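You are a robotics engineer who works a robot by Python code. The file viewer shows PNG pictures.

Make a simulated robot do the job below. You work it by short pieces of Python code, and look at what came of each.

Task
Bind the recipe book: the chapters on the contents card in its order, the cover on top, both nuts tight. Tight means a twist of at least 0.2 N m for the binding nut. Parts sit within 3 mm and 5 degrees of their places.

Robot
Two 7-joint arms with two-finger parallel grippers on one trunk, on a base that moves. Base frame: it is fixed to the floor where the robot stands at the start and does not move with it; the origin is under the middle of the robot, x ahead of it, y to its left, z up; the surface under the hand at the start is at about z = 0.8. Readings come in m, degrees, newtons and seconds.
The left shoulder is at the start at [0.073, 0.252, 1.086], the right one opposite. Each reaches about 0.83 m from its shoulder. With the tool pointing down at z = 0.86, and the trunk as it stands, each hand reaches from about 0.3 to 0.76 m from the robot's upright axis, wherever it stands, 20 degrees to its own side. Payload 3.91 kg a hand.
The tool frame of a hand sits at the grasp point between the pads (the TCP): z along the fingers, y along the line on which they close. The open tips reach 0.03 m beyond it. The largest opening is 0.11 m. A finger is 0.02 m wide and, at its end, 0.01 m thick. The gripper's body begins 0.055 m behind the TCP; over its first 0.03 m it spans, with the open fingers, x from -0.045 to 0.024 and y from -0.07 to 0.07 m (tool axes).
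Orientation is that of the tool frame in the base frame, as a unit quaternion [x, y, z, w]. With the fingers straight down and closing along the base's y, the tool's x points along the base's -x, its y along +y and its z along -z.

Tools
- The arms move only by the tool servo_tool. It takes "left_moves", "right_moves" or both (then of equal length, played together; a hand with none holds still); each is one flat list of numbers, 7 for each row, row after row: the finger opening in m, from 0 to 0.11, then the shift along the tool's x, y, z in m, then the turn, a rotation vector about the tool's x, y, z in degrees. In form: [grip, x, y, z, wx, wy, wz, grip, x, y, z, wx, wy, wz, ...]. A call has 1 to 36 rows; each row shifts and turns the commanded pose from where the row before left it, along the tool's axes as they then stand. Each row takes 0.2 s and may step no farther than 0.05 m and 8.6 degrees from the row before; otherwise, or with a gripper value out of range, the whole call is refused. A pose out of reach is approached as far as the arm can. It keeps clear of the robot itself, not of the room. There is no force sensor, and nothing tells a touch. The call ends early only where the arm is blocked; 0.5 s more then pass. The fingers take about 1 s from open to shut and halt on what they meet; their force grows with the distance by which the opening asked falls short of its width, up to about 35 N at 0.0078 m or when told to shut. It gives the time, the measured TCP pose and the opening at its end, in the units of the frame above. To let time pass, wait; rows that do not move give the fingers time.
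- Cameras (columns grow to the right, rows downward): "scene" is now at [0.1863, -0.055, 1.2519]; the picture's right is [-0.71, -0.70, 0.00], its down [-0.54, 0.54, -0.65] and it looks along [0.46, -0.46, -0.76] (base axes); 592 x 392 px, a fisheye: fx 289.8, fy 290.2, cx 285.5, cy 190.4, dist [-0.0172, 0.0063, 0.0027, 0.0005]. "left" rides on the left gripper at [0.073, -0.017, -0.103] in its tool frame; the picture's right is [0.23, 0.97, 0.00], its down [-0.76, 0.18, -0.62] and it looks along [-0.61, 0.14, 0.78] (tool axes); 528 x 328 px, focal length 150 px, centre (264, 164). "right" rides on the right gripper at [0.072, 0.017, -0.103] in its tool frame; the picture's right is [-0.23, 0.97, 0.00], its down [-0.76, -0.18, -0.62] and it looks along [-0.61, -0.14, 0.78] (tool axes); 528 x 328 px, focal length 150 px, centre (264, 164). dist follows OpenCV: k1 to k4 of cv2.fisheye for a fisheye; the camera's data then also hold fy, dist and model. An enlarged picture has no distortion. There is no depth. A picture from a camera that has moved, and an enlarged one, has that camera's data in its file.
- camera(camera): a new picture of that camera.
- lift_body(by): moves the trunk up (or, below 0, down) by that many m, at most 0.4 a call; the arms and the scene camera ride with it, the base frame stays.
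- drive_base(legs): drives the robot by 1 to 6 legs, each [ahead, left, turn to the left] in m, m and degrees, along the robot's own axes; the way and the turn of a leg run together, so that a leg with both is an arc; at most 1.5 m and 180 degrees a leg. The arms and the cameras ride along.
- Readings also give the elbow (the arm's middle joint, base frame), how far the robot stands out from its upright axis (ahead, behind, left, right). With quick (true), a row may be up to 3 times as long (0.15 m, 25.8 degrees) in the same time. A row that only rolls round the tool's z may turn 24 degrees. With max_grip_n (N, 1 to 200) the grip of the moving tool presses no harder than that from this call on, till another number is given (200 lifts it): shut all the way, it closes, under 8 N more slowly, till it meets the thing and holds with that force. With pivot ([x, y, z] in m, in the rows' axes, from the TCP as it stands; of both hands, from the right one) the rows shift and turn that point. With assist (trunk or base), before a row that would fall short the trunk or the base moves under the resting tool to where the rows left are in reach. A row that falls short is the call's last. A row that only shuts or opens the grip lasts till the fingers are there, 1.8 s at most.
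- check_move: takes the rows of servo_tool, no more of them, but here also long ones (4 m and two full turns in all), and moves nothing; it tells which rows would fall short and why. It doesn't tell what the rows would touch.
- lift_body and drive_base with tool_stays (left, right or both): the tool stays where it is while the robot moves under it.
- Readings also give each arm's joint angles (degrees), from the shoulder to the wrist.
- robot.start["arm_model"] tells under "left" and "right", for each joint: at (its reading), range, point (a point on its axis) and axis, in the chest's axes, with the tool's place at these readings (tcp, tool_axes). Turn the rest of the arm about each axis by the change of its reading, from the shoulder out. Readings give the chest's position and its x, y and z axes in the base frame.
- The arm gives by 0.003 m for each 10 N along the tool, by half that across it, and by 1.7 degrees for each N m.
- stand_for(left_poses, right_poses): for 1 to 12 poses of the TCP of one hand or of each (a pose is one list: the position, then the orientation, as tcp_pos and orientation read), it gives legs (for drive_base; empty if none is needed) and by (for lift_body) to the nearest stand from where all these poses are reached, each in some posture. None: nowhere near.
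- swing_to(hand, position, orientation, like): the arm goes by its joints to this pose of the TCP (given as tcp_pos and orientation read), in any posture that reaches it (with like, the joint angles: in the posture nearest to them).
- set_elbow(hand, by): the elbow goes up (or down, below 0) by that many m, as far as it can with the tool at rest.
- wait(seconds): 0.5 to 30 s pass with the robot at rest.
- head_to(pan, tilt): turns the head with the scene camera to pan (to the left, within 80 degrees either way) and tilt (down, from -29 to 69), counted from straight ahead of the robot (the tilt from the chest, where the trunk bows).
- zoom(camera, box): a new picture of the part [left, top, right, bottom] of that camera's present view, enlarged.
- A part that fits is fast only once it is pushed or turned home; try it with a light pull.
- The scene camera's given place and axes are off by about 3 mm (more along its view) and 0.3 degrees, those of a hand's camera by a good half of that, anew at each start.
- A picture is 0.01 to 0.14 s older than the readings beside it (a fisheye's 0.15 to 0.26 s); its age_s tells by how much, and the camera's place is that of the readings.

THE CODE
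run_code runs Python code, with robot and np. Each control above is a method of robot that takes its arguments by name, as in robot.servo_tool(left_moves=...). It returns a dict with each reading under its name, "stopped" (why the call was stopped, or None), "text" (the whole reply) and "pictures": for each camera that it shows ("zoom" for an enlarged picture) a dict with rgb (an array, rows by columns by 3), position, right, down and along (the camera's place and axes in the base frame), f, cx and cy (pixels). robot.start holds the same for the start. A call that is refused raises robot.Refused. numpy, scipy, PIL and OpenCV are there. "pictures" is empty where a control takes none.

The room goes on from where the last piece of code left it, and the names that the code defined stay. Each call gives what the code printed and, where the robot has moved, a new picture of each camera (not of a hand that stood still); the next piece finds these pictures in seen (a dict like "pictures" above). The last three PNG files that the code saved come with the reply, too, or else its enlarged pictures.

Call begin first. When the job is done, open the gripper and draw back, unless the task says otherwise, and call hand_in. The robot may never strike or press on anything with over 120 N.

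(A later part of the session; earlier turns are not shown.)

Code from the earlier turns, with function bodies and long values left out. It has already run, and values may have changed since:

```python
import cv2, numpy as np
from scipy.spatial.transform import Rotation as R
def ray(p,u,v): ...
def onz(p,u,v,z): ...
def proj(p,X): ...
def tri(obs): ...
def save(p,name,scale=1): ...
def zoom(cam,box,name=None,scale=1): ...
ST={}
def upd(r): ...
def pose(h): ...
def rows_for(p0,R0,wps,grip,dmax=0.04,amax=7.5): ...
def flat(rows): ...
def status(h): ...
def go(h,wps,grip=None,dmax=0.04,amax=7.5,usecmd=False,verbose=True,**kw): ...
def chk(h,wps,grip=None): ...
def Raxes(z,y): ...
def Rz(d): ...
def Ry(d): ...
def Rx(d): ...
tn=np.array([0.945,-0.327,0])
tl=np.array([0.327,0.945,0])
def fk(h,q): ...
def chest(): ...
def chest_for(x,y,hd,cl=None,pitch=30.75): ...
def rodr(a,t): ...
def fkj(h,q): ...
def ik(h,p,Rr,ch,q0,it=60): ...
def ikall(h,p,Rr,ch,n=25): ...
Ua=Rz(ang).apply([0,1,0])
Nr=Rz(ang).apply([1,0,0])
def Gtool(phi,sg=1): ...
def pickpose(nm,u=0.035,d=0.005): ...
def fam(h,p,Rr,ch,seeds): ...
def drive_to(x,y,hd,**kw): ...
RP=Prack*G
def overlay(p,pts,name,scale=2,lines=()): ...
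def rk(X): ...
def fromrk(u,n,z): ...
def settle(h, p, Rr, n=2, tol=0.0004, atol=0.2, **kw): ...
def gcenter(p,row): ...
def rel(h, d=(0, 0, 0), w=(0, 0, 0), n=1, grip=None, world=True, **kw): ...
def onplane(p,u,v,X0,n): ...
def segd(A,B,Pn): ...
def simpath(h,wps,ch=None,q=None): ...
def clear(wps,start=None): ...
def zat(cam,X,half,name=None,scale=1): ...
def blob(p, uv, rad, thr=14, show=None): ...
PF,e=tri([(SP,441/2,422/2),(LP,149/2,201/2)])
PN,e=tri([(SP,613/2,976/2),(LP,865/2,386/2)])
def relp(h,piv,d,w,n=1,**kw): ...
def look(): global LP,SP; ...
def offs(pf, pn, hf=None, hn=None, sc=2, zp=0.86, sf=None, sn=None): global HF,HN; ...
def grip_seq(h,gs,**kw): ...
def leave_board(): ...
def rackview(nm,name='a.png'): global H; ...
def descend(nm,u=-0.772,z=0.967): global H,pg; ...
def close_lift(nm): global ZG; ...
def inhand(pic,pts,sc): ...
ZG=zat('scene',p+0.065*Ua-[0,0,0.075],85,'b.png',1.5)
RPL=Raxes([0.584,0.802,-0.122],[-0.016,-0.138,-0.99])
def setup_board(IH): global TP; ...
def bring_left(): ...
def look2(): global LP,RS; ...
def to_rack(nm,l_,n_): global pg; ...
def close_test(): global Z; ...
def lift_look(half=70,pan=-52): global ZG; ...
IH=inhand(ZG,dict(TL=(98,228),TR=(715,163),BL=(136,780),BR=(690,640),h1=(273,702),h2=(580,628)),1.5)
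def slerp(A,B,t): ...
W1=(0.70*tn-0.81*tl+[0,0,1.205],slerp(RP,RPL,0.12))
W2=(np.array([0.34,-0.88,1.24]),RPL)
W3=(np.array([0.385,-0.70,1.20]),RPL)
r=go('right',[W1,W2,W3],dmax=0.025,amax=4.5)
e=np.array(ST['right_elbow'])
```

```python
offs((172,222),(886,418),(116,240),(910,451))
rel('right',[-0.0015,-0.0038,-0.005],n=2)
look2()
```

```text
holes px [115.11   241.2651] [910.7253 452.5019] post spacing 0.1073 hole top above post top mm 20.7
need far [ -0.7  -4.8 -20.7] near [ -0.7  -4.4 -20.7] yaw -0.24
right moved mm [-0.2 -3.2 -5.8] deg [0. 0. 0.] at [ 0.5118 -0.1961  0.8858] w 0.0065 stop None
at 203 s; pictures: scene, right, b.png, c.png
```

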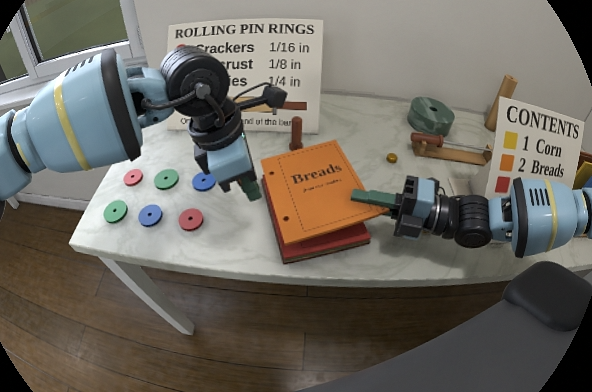

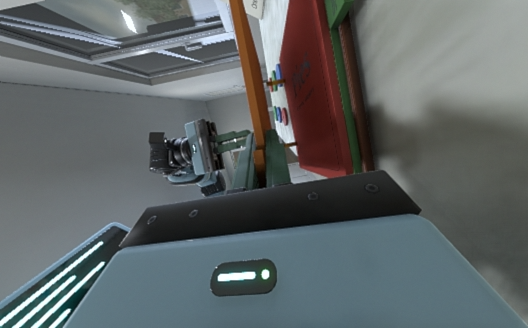

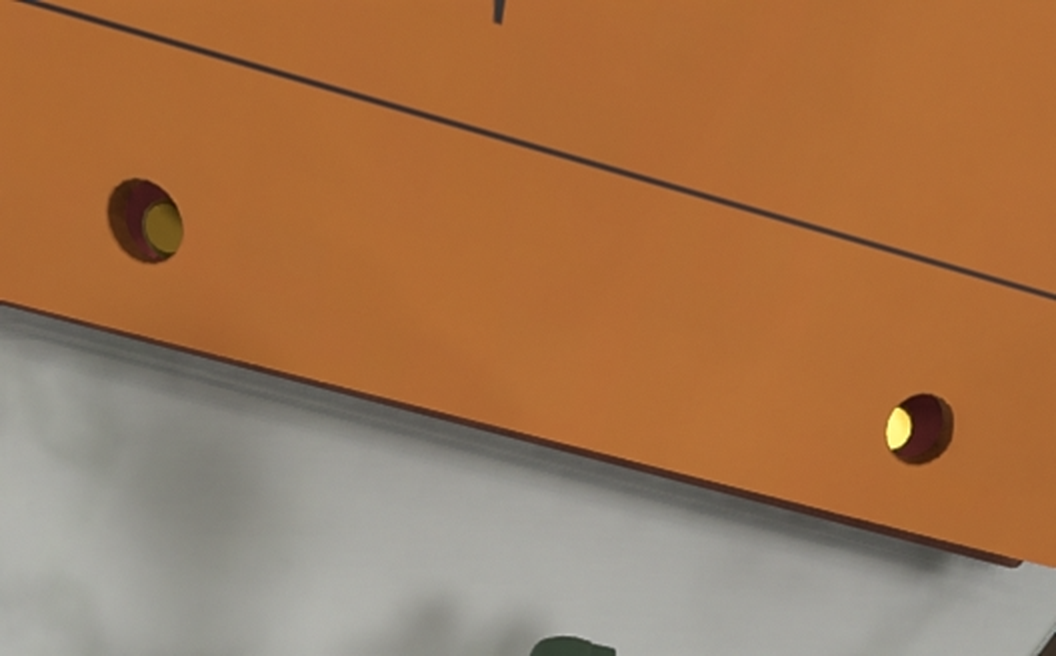

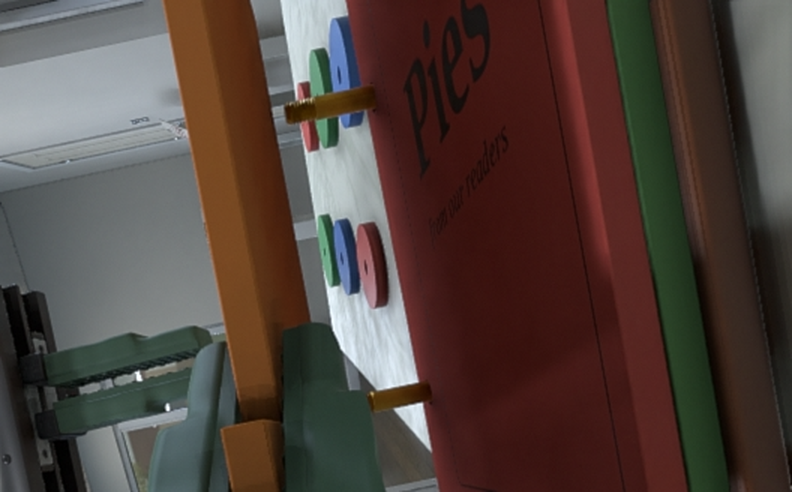

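```python
offs((166,228),(892,427),(145,220),(919,428))
rel('right',[0.0010,0.0008,-0.004],n=2)
look2()
```

```text
holes px [144.5726 221.1655] [920.4931 429.8304] post spacing 0.1094 hole top above post top mm 12.3
need far [  0.8  -0.5 -12.3] near [  0.8   0.1 -12.3] yaw -0.27
right moved mm [-0.9  0.5 -3.2] deg [0. 0. 0.] at [ 0.5109 -0.1956  0.8826] w 0.0065 stop None
at 204 s; pictures: scene, right, b.png, c.png
```

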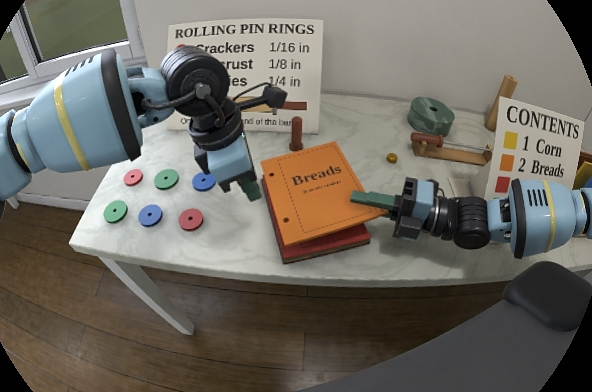

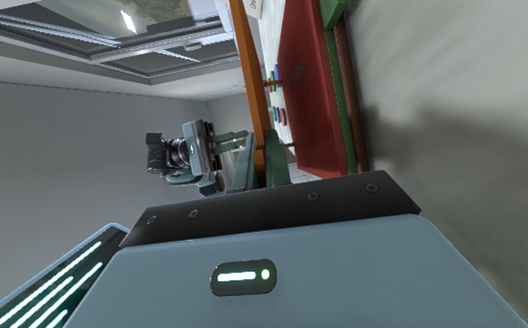

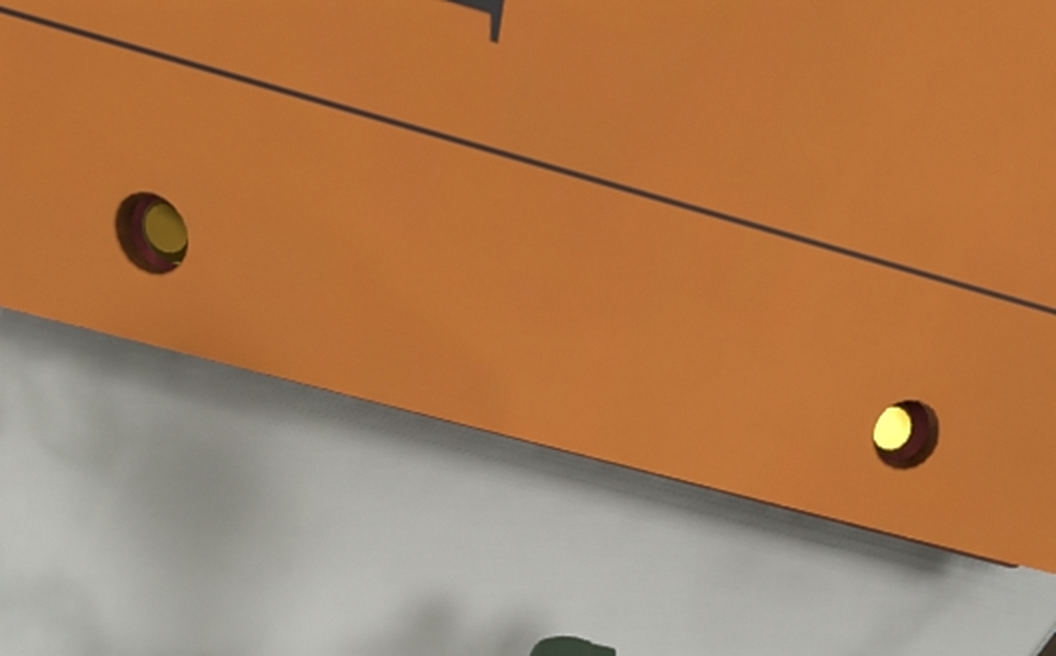

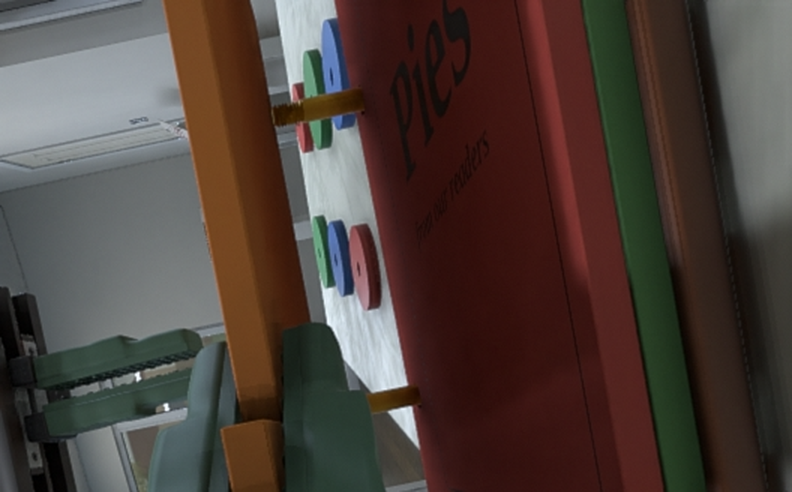

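```python
offs((166,228),(892,427),(151,232),(906,434))
rel('right',[0.0,-0.0005,-0.0015],n=1)
rel('right',[0,0,-0.008],n=4)
look2()
```

```text
holes px [151.0789 233.3574] [906.7515 434.932 ] post spacing 0.1094 hole top above post top mm 7.8
need far [ 0.4 -1.5 -7.8] near [ 0.4 -0.9 -7.8] yaw -0.32
right moved mm [ 2.  -0.7  0. ] deg [0. 0. 0.] at [ 0.5129 -0.1963  0.8826] w 0.0065 stop None
right moved mm [-0.7 -0.2 -8.4] deg [-0.18 -0.03 -0.07] at [ 0.5122 -0.1965  0.8742] w 0.0065 stop None
at 205 s; pictures: scene, right, b.png, c.png
```

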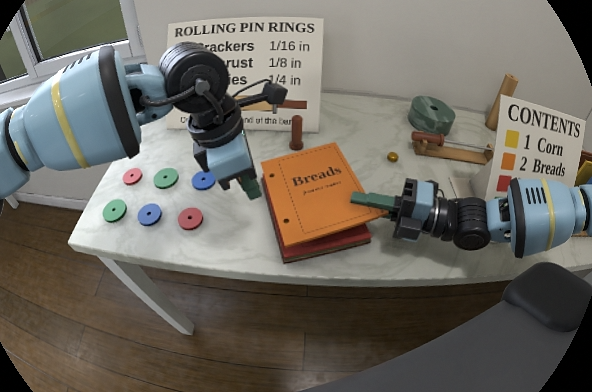

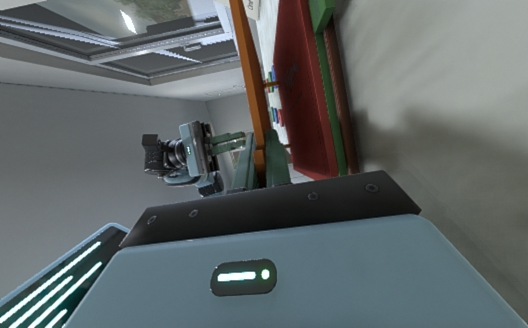

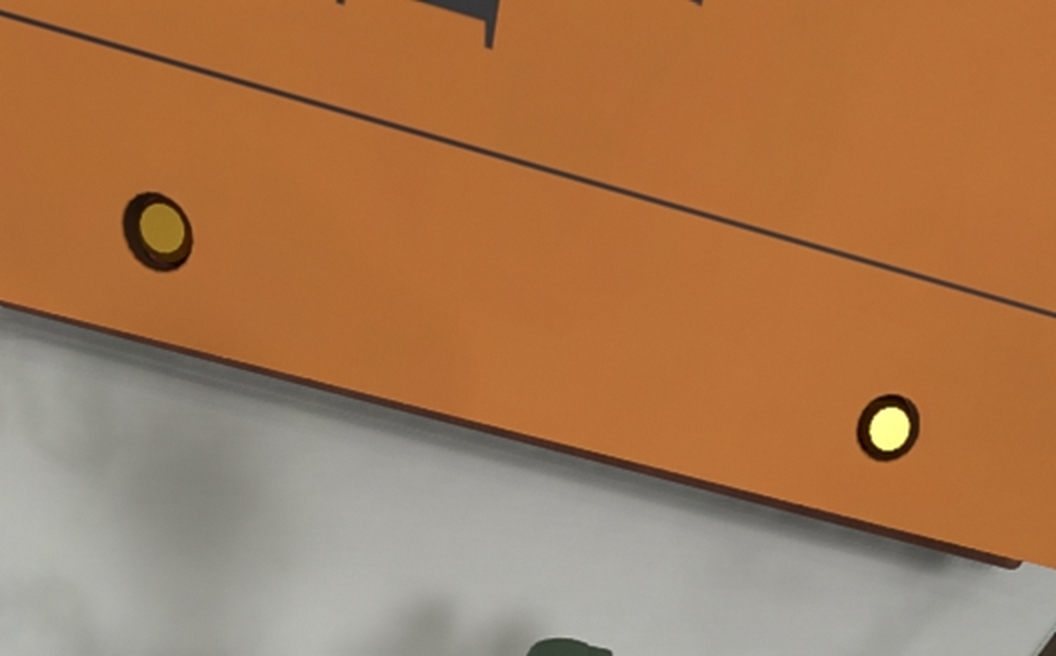

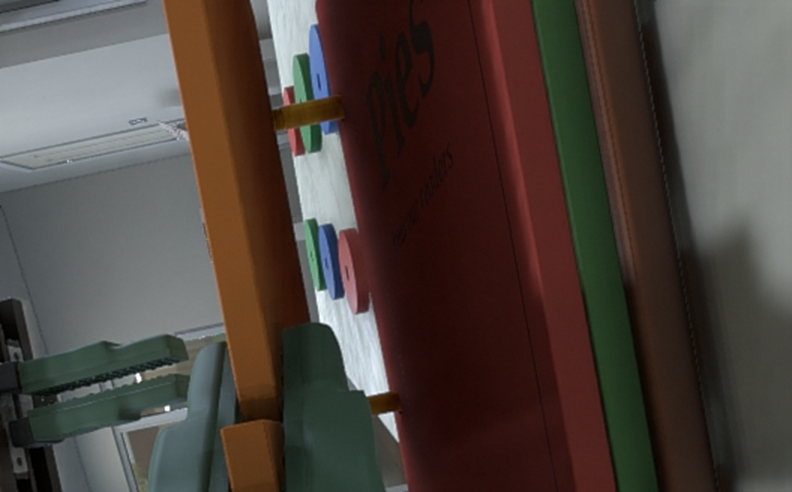

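```python
rel('right',[0,0.0002,-0.013],n=6)
LP=zat('left',(PN+PF)/2+[0,0,0.005],42,'b.png',1.2)
grip_seq('right',[0.010,0.010,0.014,0.018,0.022,0.028])
RS=zoom('right',[220,40,360,200],'c.png',1.5)
SW=zoom('scene',[245,130,445,290],'a.png',1.5)
```

```text
right moved mm [ -0.1  -1.5 -10.1] deg [ 2.24 -0.46 -0.01] at [ 0.5121 -0.198   0.8641] w 0.0065 stop None
right w 0.0283 at [0.511, -0.1958, 0.86] None
at 209 s; pictures: scene, right, b.png, c.png, a.png
```

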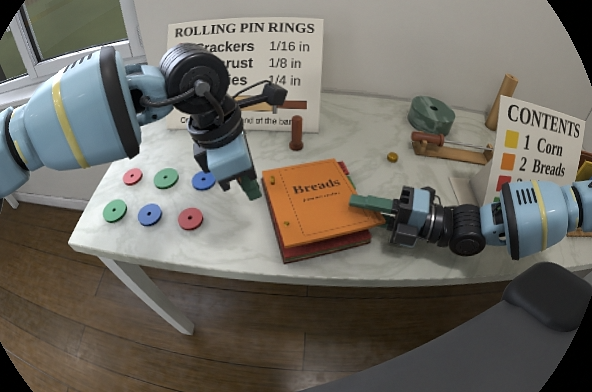

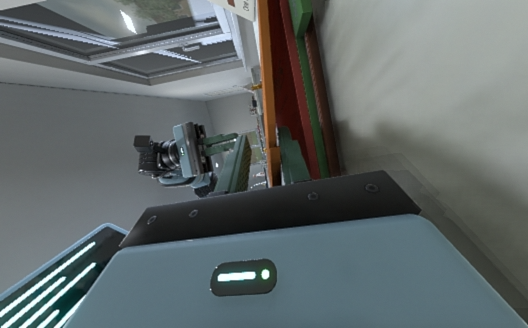

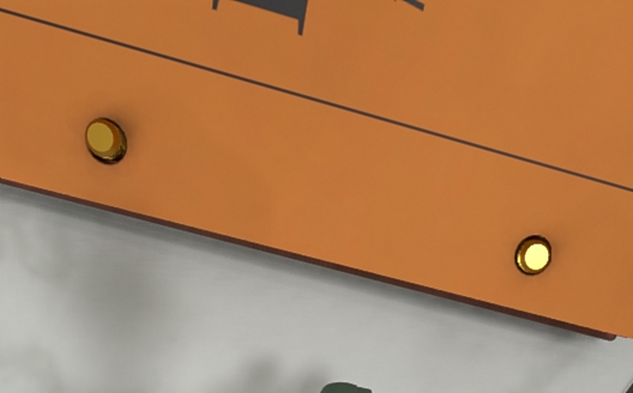

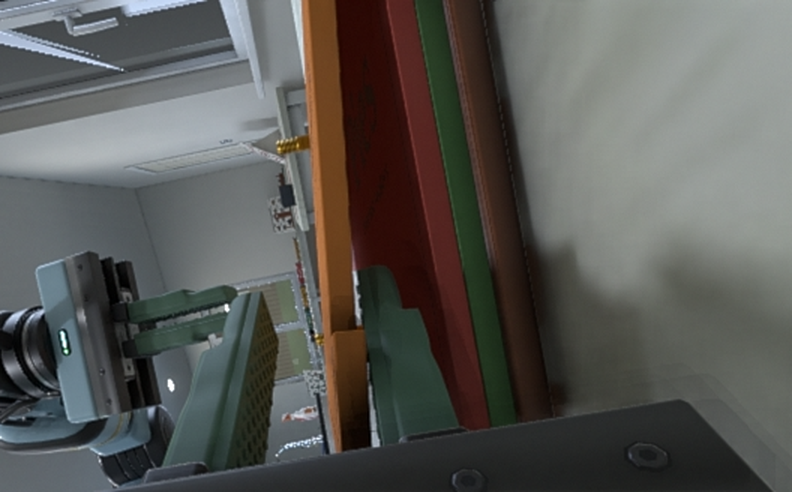

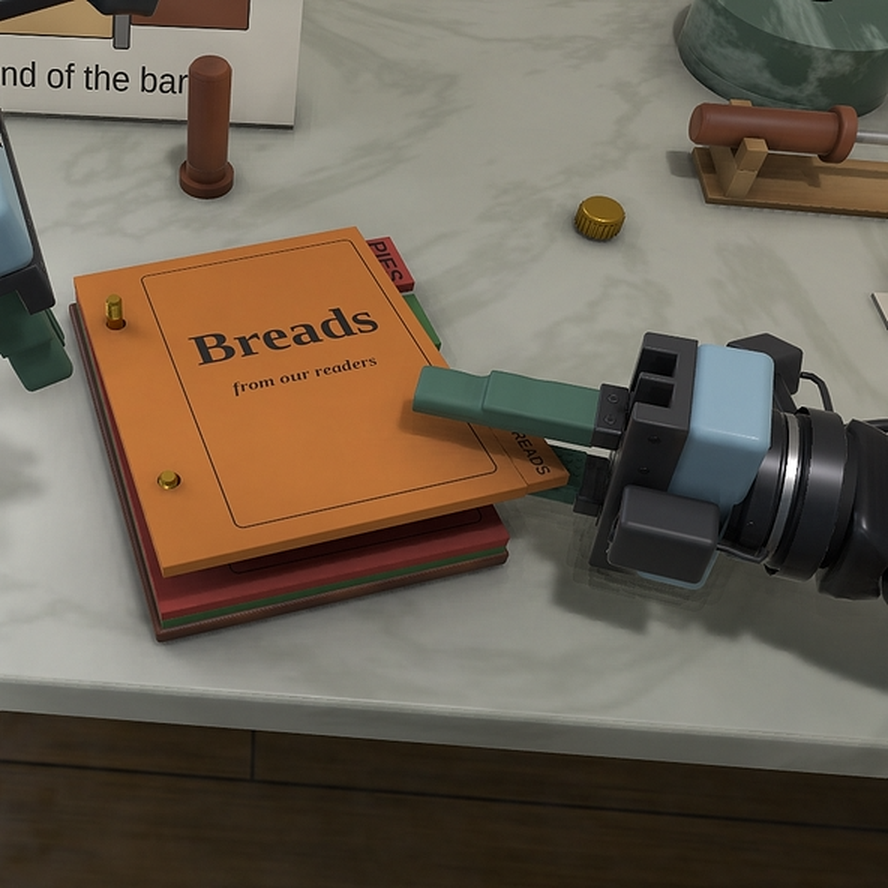

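```python
a=zat('left',PN,15,'a.png',1.6)
b=zat('scene',PN,16,'b.png',1.3)
c=zat('left',PF,15,'c.png',1.6)
print(a['position'],b['position'])
```

```text
[ 0.5768 -0.0463  1.0533] [0.2534 0.0223 1.2556]
at 209 s; pictures: a.png, b.png, c.png
```

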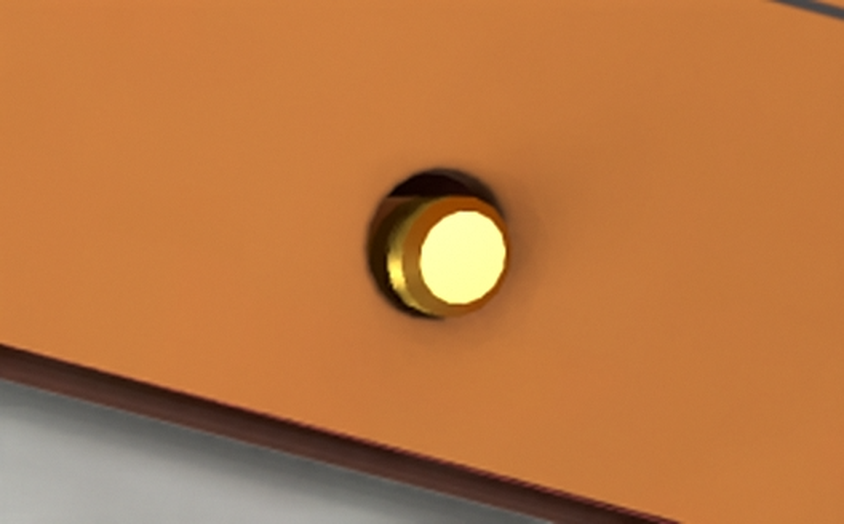

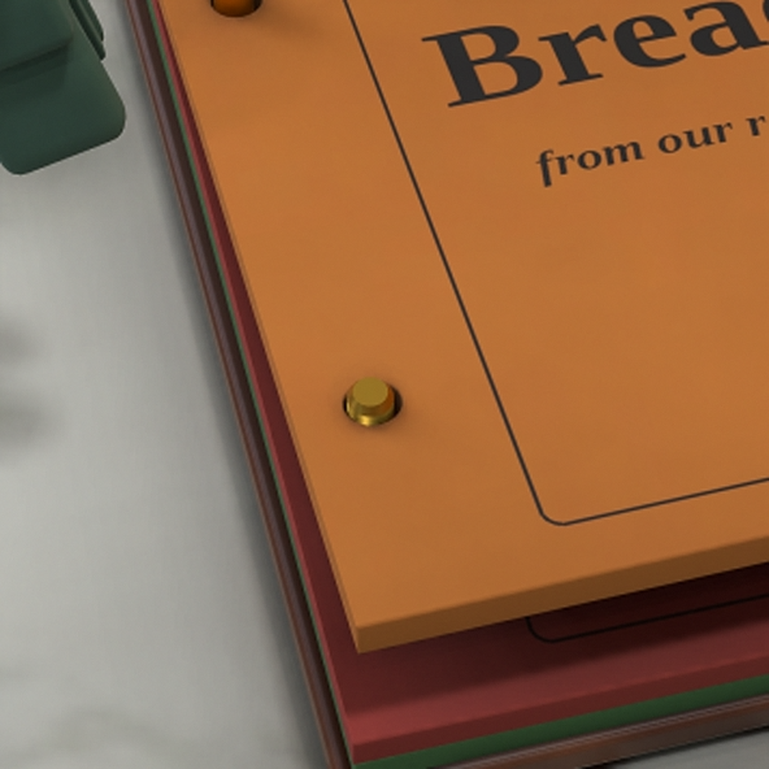

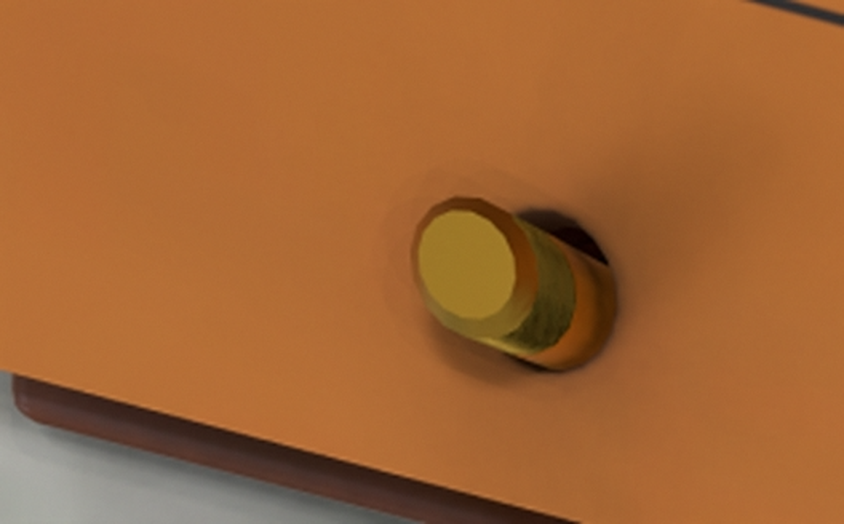

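```python
rel('right',[-0.002,0.003,0.0],n=4)
a=zat('left',PN,15,'b.png',1.2)
SW=zoom('scene',[245,130,445,290],'a.png',1.5)
```

```text
right moved mm [ 0.4  2.  -0.7] deg [-0.05 -0.15  0.01] at [ 0.5114 -0.1938  0.8593] w 0.0284 stop None
at 210 s; pictures: scene, b.png, a.png
```

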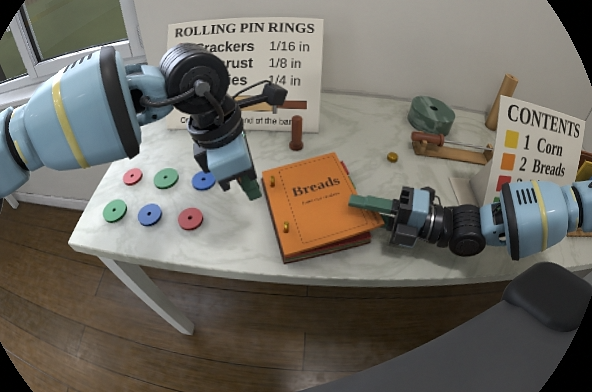

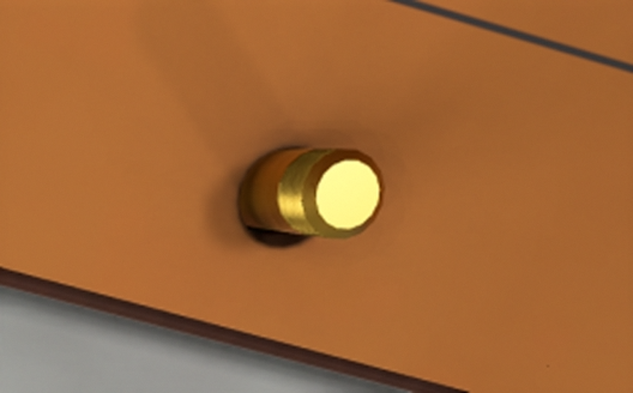

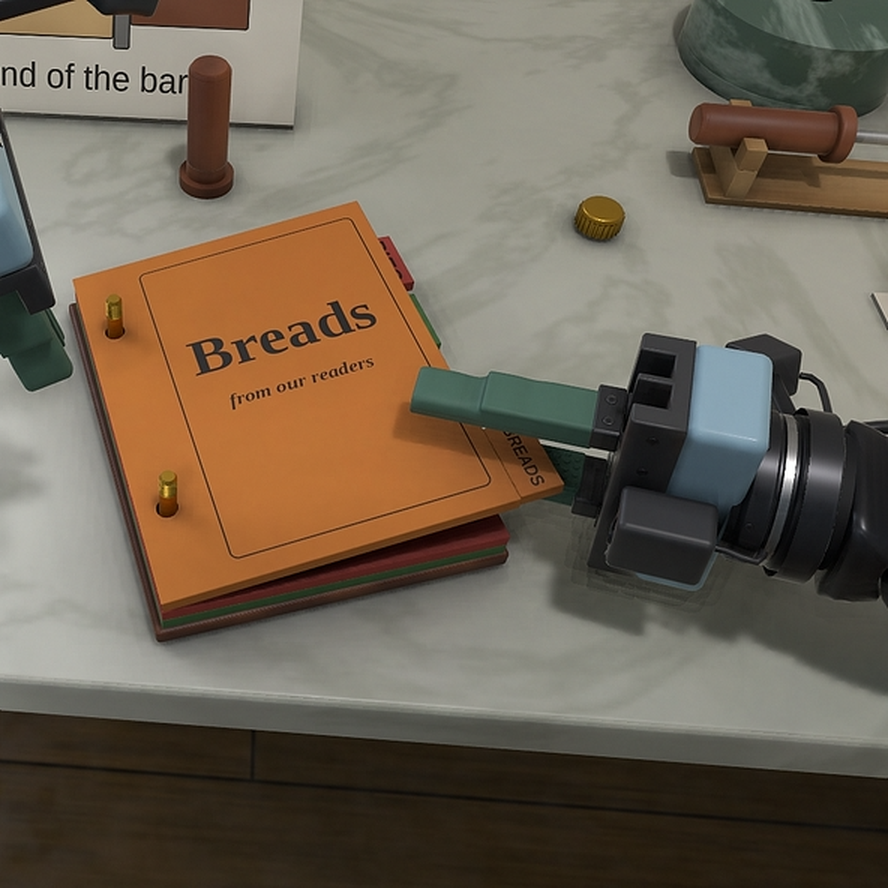

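```python
rel('right',[-0.064,-0.040,0.001],n=12)
leave_board()
SW=zoom('scene',[245,130,445,290],'a.png',1.5)
```

```text
right moved mm [-64.7 -38.6   2.5] deg [ 0.05  0.15 -0.01] at [ 0.4467 -0.2324  0.8618] w 0.0283 stop None
err mm [-0.9 -0.2  1.8] deg [ 0.01  0.25 -0.19]
right tcp [ 0.4741 -0.2152  1.2018] z [ 0.586  0.8   -0.124] y [-0.021 -0.138 -0.99 ] w 0.0304 j [-45.6, 89.1, 106.0, 130.8, -50.7, 30.8, 68.5] elb [0.1424, -0.5449, 1.1021]
at 218 s; pictures: scene, right, left, a.png
```

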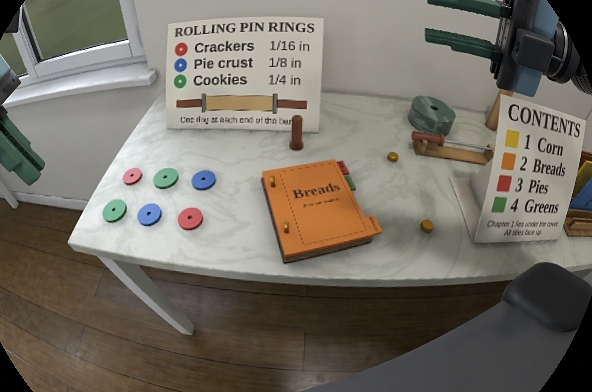

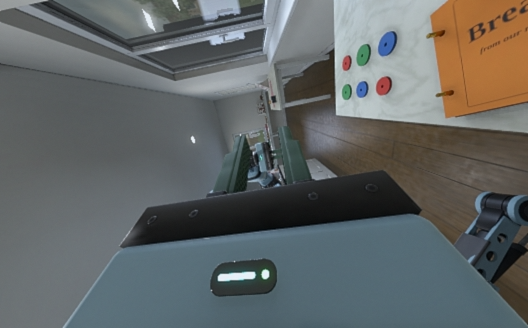

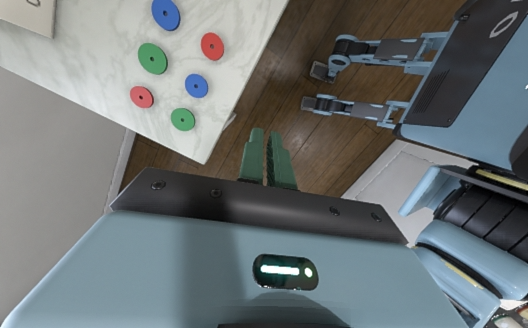

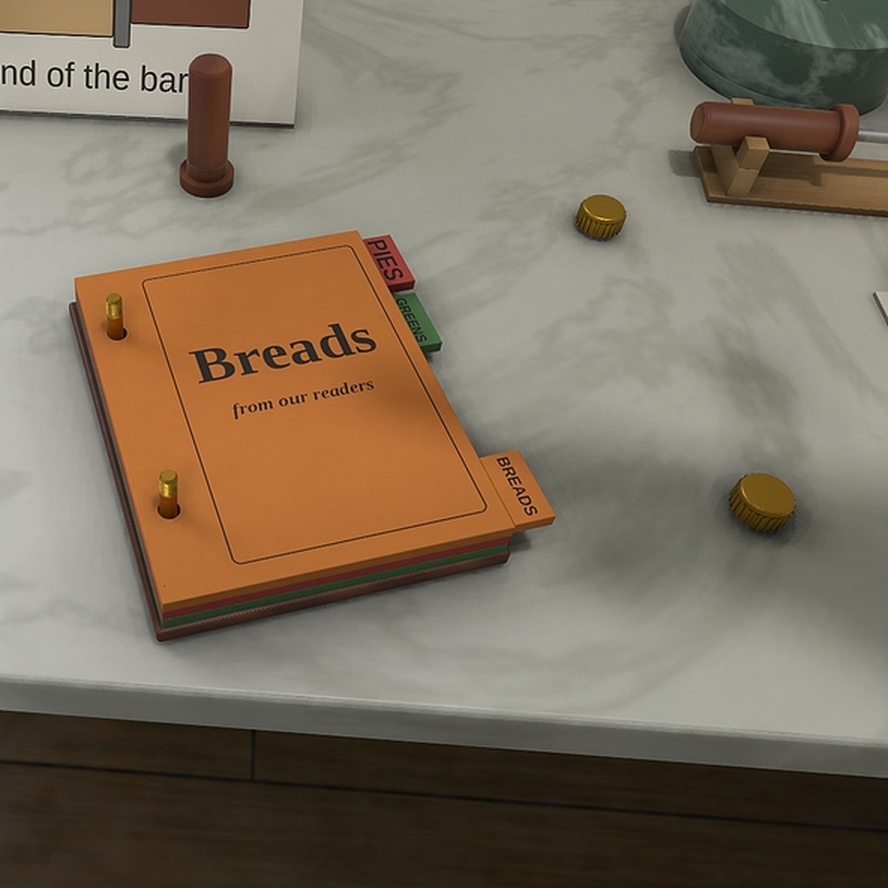

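```python
def recentre():
    q=np.array(ST['right_joint angles']); p,Rr=pose('right')
    tot=q[0]+q[2]; q[0]=tot-5; q[2]=5
    try:
        r=upd(robot.swing_to(hand='right',position=[float(x) for x in p],orientation=[float(x) for x in Rr.as_quat()],like=[float(x) for x in q]))
        print(r['stopped']); status('right')
    except robot.Refused as ex: print('refused',ex)
recentre()
to_rack('corn',-0.42,0.085)
```

```text
None
right tcp [ 0.4745 -0.2151  1.2021] z [ 0.584  0.802 -0.124] y [-0.018 -0.139 -0.99 ] w 0.0304 j [61.0, 102.7, -8.0, 131.1, -24.2, 22.2, 44.3] elb [0.1128, -0.5367, 1.1631]
drive None [-0.0623, -0.4275, 0.0] chest [-0.0045, -0.4278, 1.0982]
every row is in reach
err mm [-0.7 -0.9  0.4] deg [ 0.28 -0.02  0.17]
right tcp [ 0.3382 -0.9667  1.0524] z [ 0.211  0.538 -0.817] y [ 0.93  -0.367 -0.001] w 0.0304 j [149.0, 94.4, -95.4, 89.7, -58.3, 99.8, -63.5] elb [0.0171, -1.0141, 1.0882]
at 234 s; pictures: scene, right, left, a.png
```

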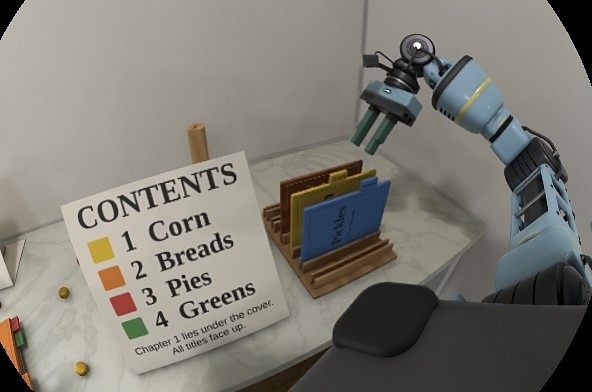

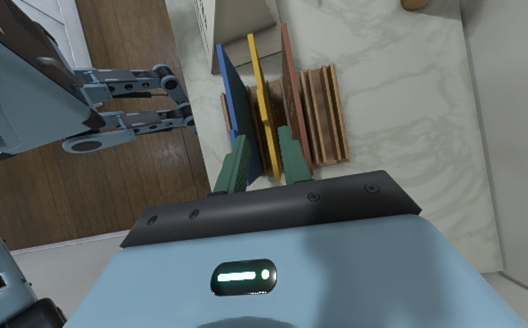

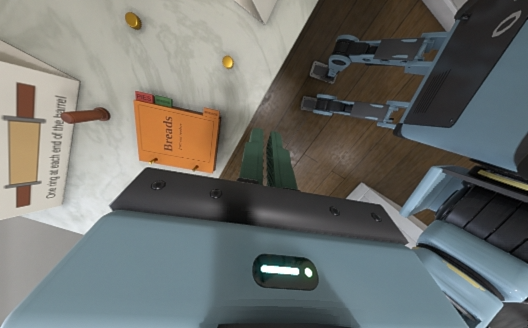

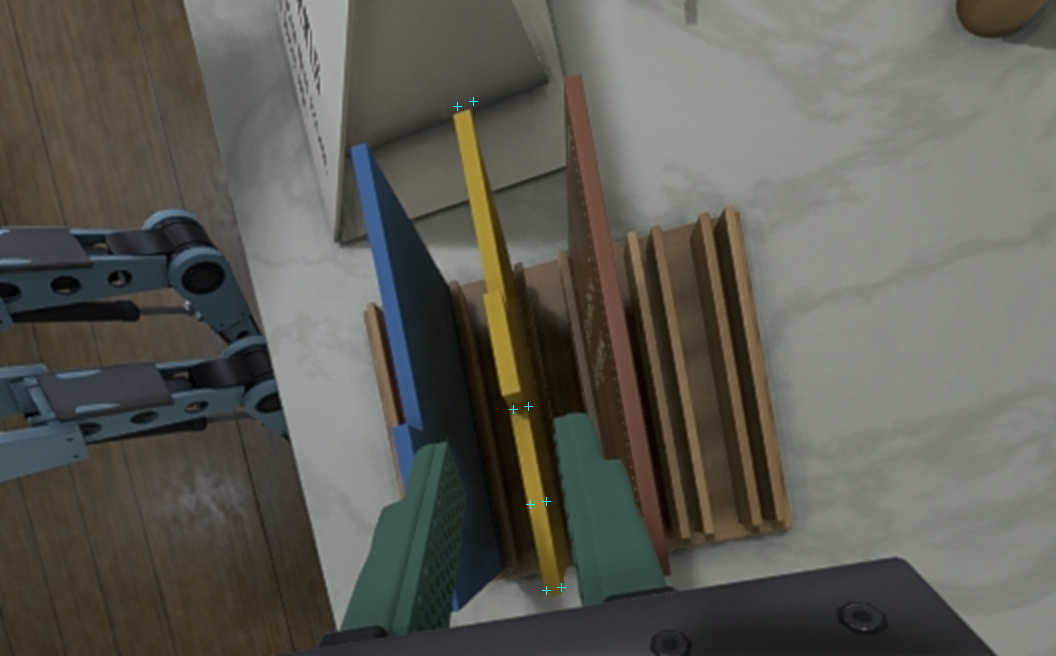

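```python
descend('corn',u=-0.773)
```

```text
err mm [ 1.3 -0.2 -1.5] deg [-0.14 -0.3   0.24]
right tcp [ 0.3399 -0.9669  0.9655] z [ 0.214  0.532 -0.819] y [ 0.931 -0.366  0.006] w 0.0304 j [140.5, 98.2, -101.2, 93.3, -59.1, 87.5, -71.5] elb [-0.0017, -1.0107, 1.0765]
at 236 s; pictures: scene, right, a.png
```

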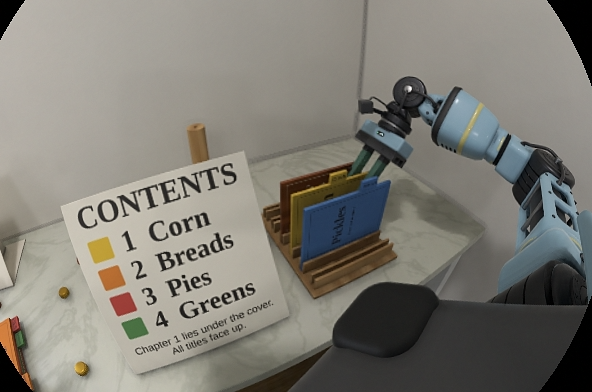

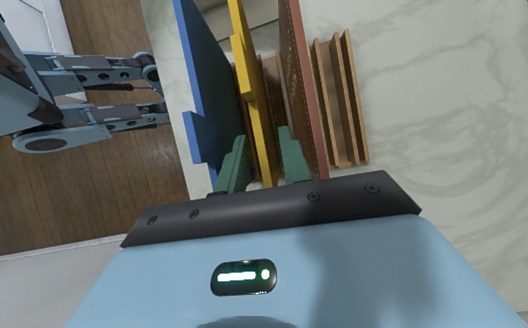

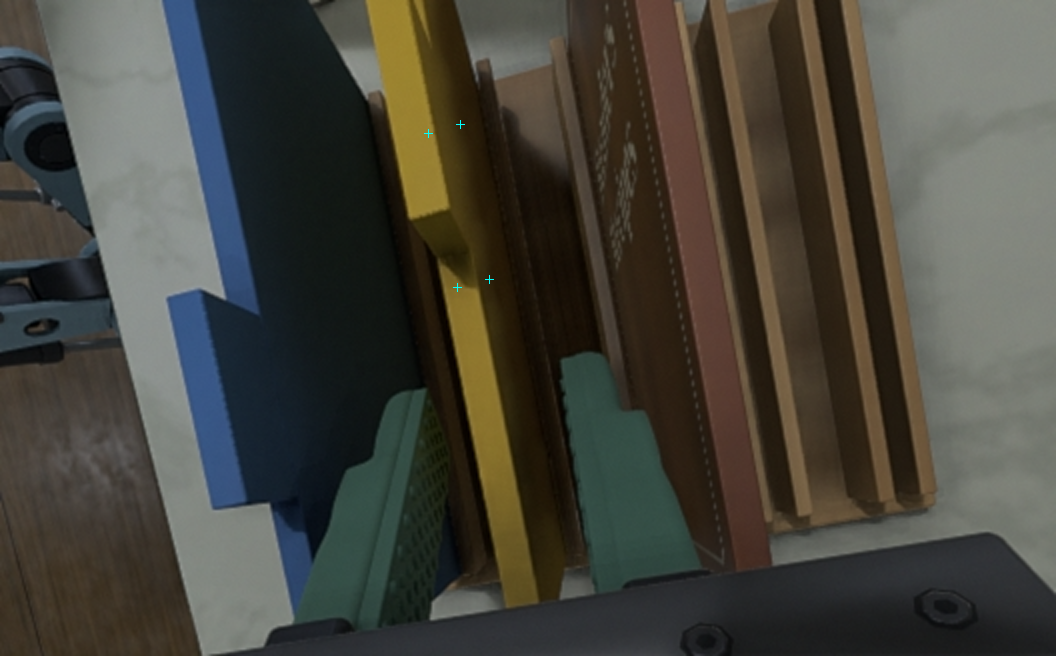

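```python
rel('right',-0.0017*Nr)
H=zoom('right',[190,40,350,200],'c.png',2)
close_test()
```

```text
right moved mm [-2.5 -0.2  0.2] deg [0. 0. 0.] at [ 0.3374 -0.9671  0.9657] w 0.0304 stop None
right w 0.0122 at [0.337, -0.9657, 0.9668] None
right w 0.0066 at [0.3371, -0.9658, 0.9667] None
w 0.0066
right moved mm [ 1.   1.7 14.9] deg [-0.14  0.08 -0.16] at [ 0.3381 -0.9641  0.9816] w 0.0066 stop None
at 240 s; pictures: scene, right, c.png, a.png, b.png
```

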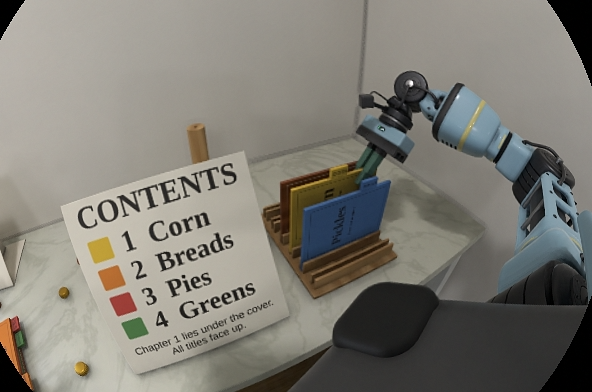

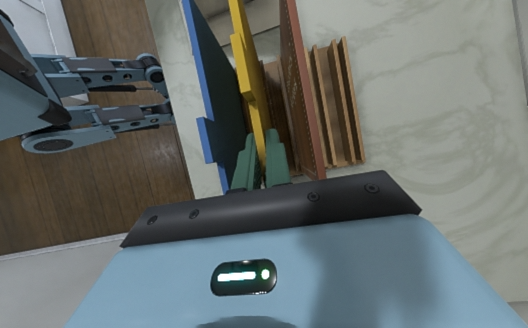

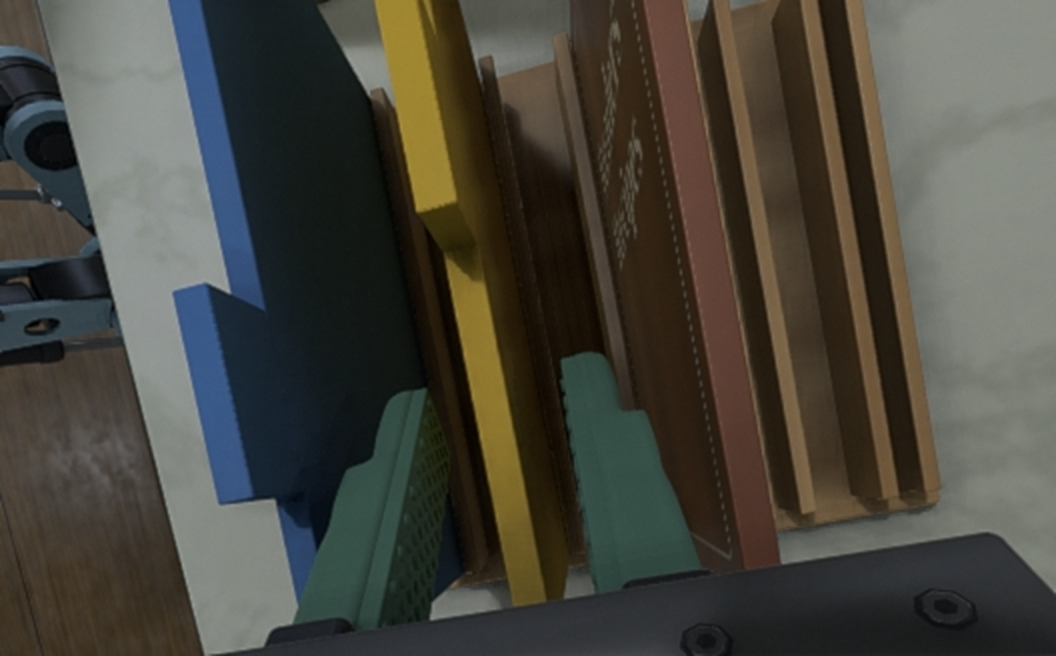

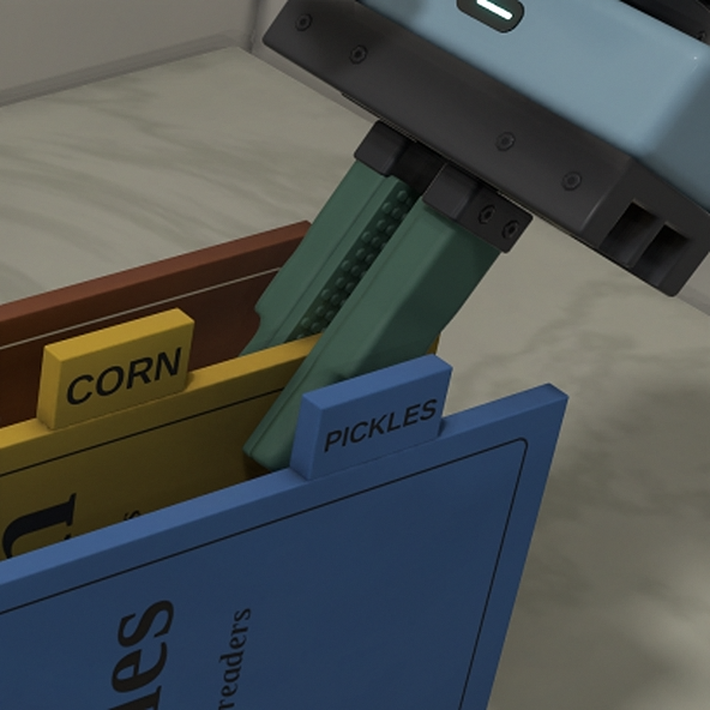

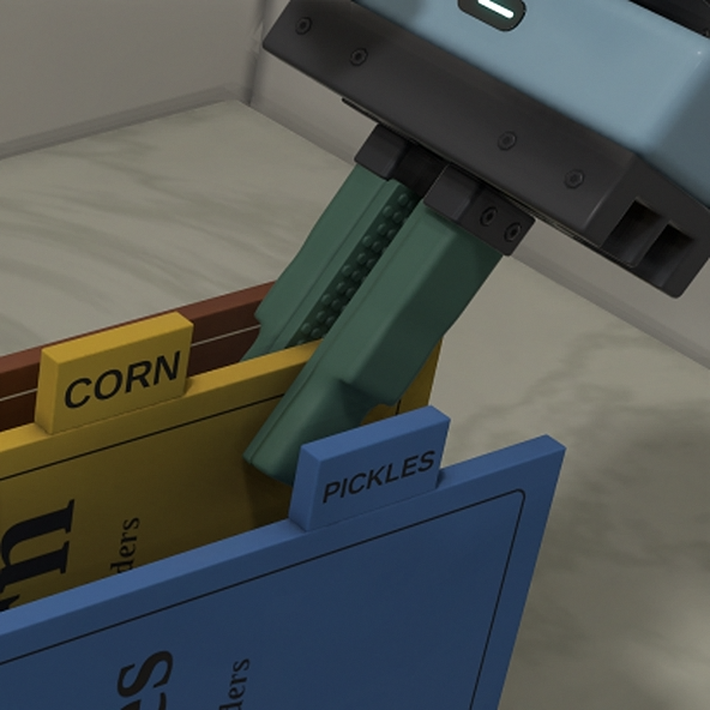

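```python
lift_look(76,-54)
```

```text
right moved mm [ 1.1  0.8 35.1] deg [0. 0. 0.] at [ 0.3392 -0.9633  1.0167] w 0.0066 stop None
right moved mm [ -1.7  -1.8 170.5] deg [0.08 0.01 0.18] at [ 0.3375 -0.9651  1.1872] w 0.0066 stop None
right tcp [ 0.338  -0.9664  1.1858] z [ 0.214  0.527 -0.822] y [ 0.93  -0.369  0.006] w 0.0066 j [166.5, 81.7, -95.4, 75.6, -56.7, 115.4, -55.3] elb [0.0684, -1.0041, 1.1432]
at 245 s; pictures: scene, right, b.png
```

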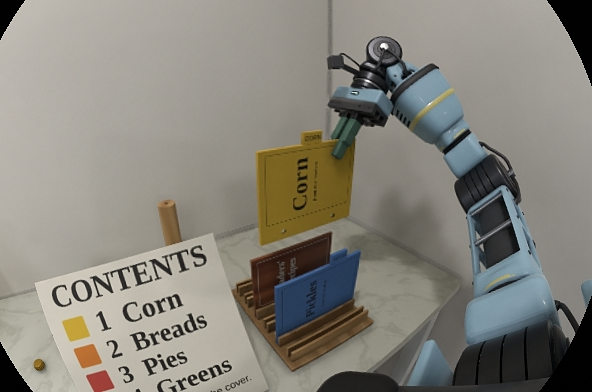

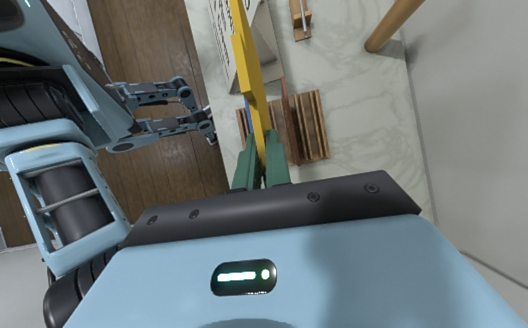

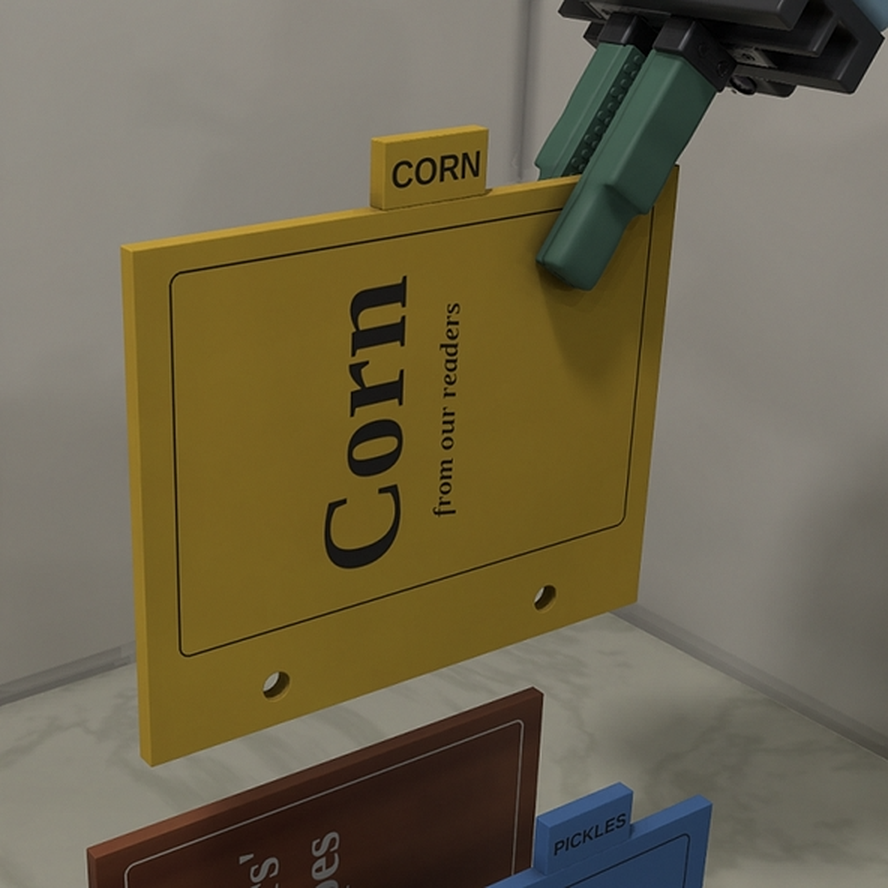

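```python
IH=inhand(ZG,dict(TL=(132,253),TR=(680,166),BL=(153,767),BR=(637,602),h1=(276,686),h2=(545,597)),1.5)
p,Rr=pose('right')
W1=(p+[0,0.01,0.012],slerp(RP,RPL,0.15))
W2=(np.array([0.32,-0.87,1.24]),RPL)
W3=(np.array([0.37,-0.68,1.20]),RPL)
clear([W1,W2,W3]); r=chk('right',[W1,W2,W3])
simpath('right',[W1,W2,W3])
```

```text
TL [169.3  -8.4   3.3]
TR [-31.6  -8.4   3.3]
BL [169.  151.5   3.3]
BR [-30.8 151.6   3.3]
h1 [125.  137.3   3.3]
h2 [ 14.5 136.9   3.3]
card, rack clearance [(np.float64(0.053), np.float64(0.036)), (np.float64(0.042), np.float64(0.049)), (np.float64(0.105), np.float64(0.219))]
every row is in reach
fail [ 0.338  -0.9647  1.1878]
at 245 s; pictures: scene
```

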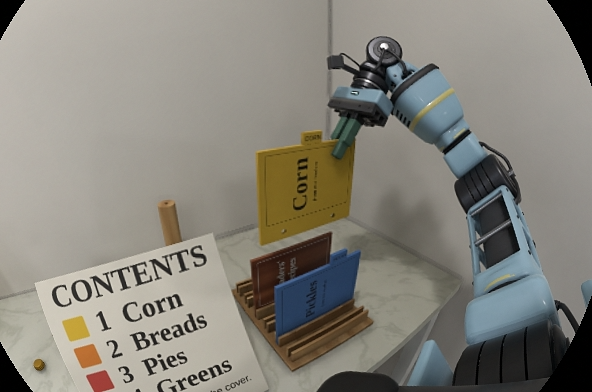

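```python
W1=(p+[-0.015,-0.008,0.012],slerp(RP,RPL,0.15))
W2=(np.array([0.31,-0.90,1.24]),RPL)
clear([W1,W2,W3]); r=chk('right',[W1,W2,W3])
if 'every row' in r['text']:
    r=go('right',[W1,W2,W3],dmax=0.025,amax=4.5)
    e=np.array(ST['right_elbow']); print('elbow n',e@tn,e[2])
```

```text
card, rack clearance [(np.float64(0.074), np.float64(0.036)), (np.float64(0.06), np.float64(0.049)), (np.float64(0.105), np.float64(0.218))]
right hand would fall short: row 1 (row 1: joint 1, 6 at its end (1 is at the shoulder); short by 0.02 m and 14.0 degrees; another posture of the arm reaches the last pose; with assist the robot looks for a place from which the rows are in reach)
at 245 s; pictures: scene
```

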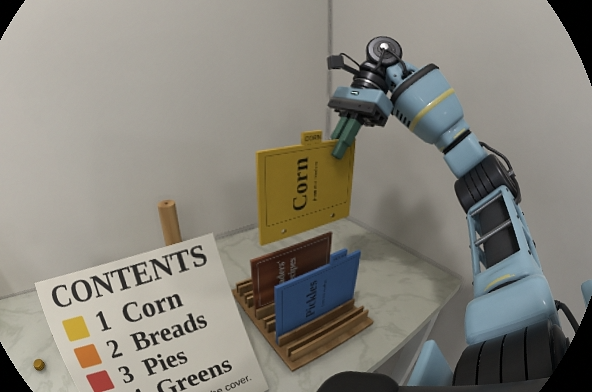

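```python
for a_ in(10,20):
    Rt=R.from_rotvec(np.radians(a_)*Nr)*RP
    print(a_,Rt.as_matrix()[:,2])
    W1=(p+[0,0,0.008],Rt)
    clear([W1,W2,W3]); r=chk('right',[W1,W2,W3])
```

```text
10 [ 0.2615  0.657  -0.7071]
card, rack clearance [(np.float64(0.056), np.float64(0.036)), (np.float64(0.049), np.float64(0.041)), (np.float64(0.105), np.float64(0.218))]
every row is in reach
20 [ 0.3029  0.7611 -0.5736]
card, rack clearance [(np.float64(0.049), np.float64(0.036)), (np.float64(0.052), np.float64(0.041)), (np.float64(0.105), np.float64(0.218))]
every row is in reach
at 245 s; pictures: scene
```

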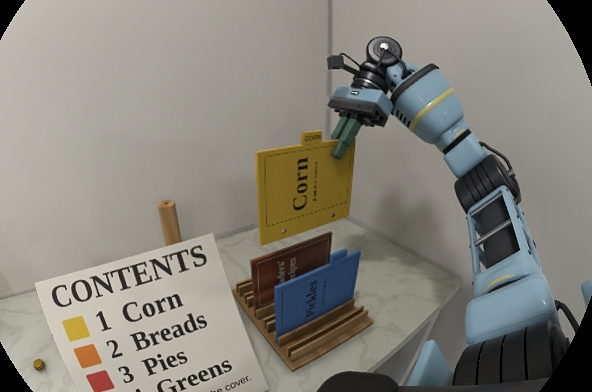

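```python
W1=(p+[0,0,0.008]-0.012*Ua,R.from_rotvec(np.radians(15)*Nr)*RP)
clear([W1,W2,W3]); r=chk('right',[W1,W2,W3])
if 'every row' in r['text']:
    r=go('right',[W1],dmax=0.025,amax=4)
    if not r['stopped']:
        r=go('right',[W2,W3],dmax=0.025,amax=4.5)
    e=np.array(ST['right_elbow']); print('elbow n',e@tn,e[2])
```

```text
card, rack clearance [(np.float64(0.061), np.float64(0.036)), (np.float64(0.058), np.float64(0.041)), (np.float64(0.105), np.float64(0.218))]
every row is in reach
err mm [-0.7  0.8  1.3] deg [ 0.28 -0.22 -0.33]
right tcp [ 0.3329 -0.9767  1.1951] z [ 0.29   0.713 -0.638] y [ 0.927 -0.375  0.002] w 0.0066 j [164.1, 85.2, -93.6, 71.0, -46.0, 111.1, -56.6] elb [0.0559, -1.0082, 1.1282]
err mm [-1.2  0.2  0. ] deg [-0.04  0.13  0.33]
right tcp [ 0.3688 -0.6798  1.2   ] z [ 0.579  0.806 -0.124] y [-0.018 -0.139 -0.99 ] w 0.0066 j [134.2, 90.2, -75.1, 131.2, -50.8, 29.7, 67.8] elb [0.0375, -1.0115, 1.1027]
elbow n 0.366198 1.1027
at 254 s; pictures: scene, right
```

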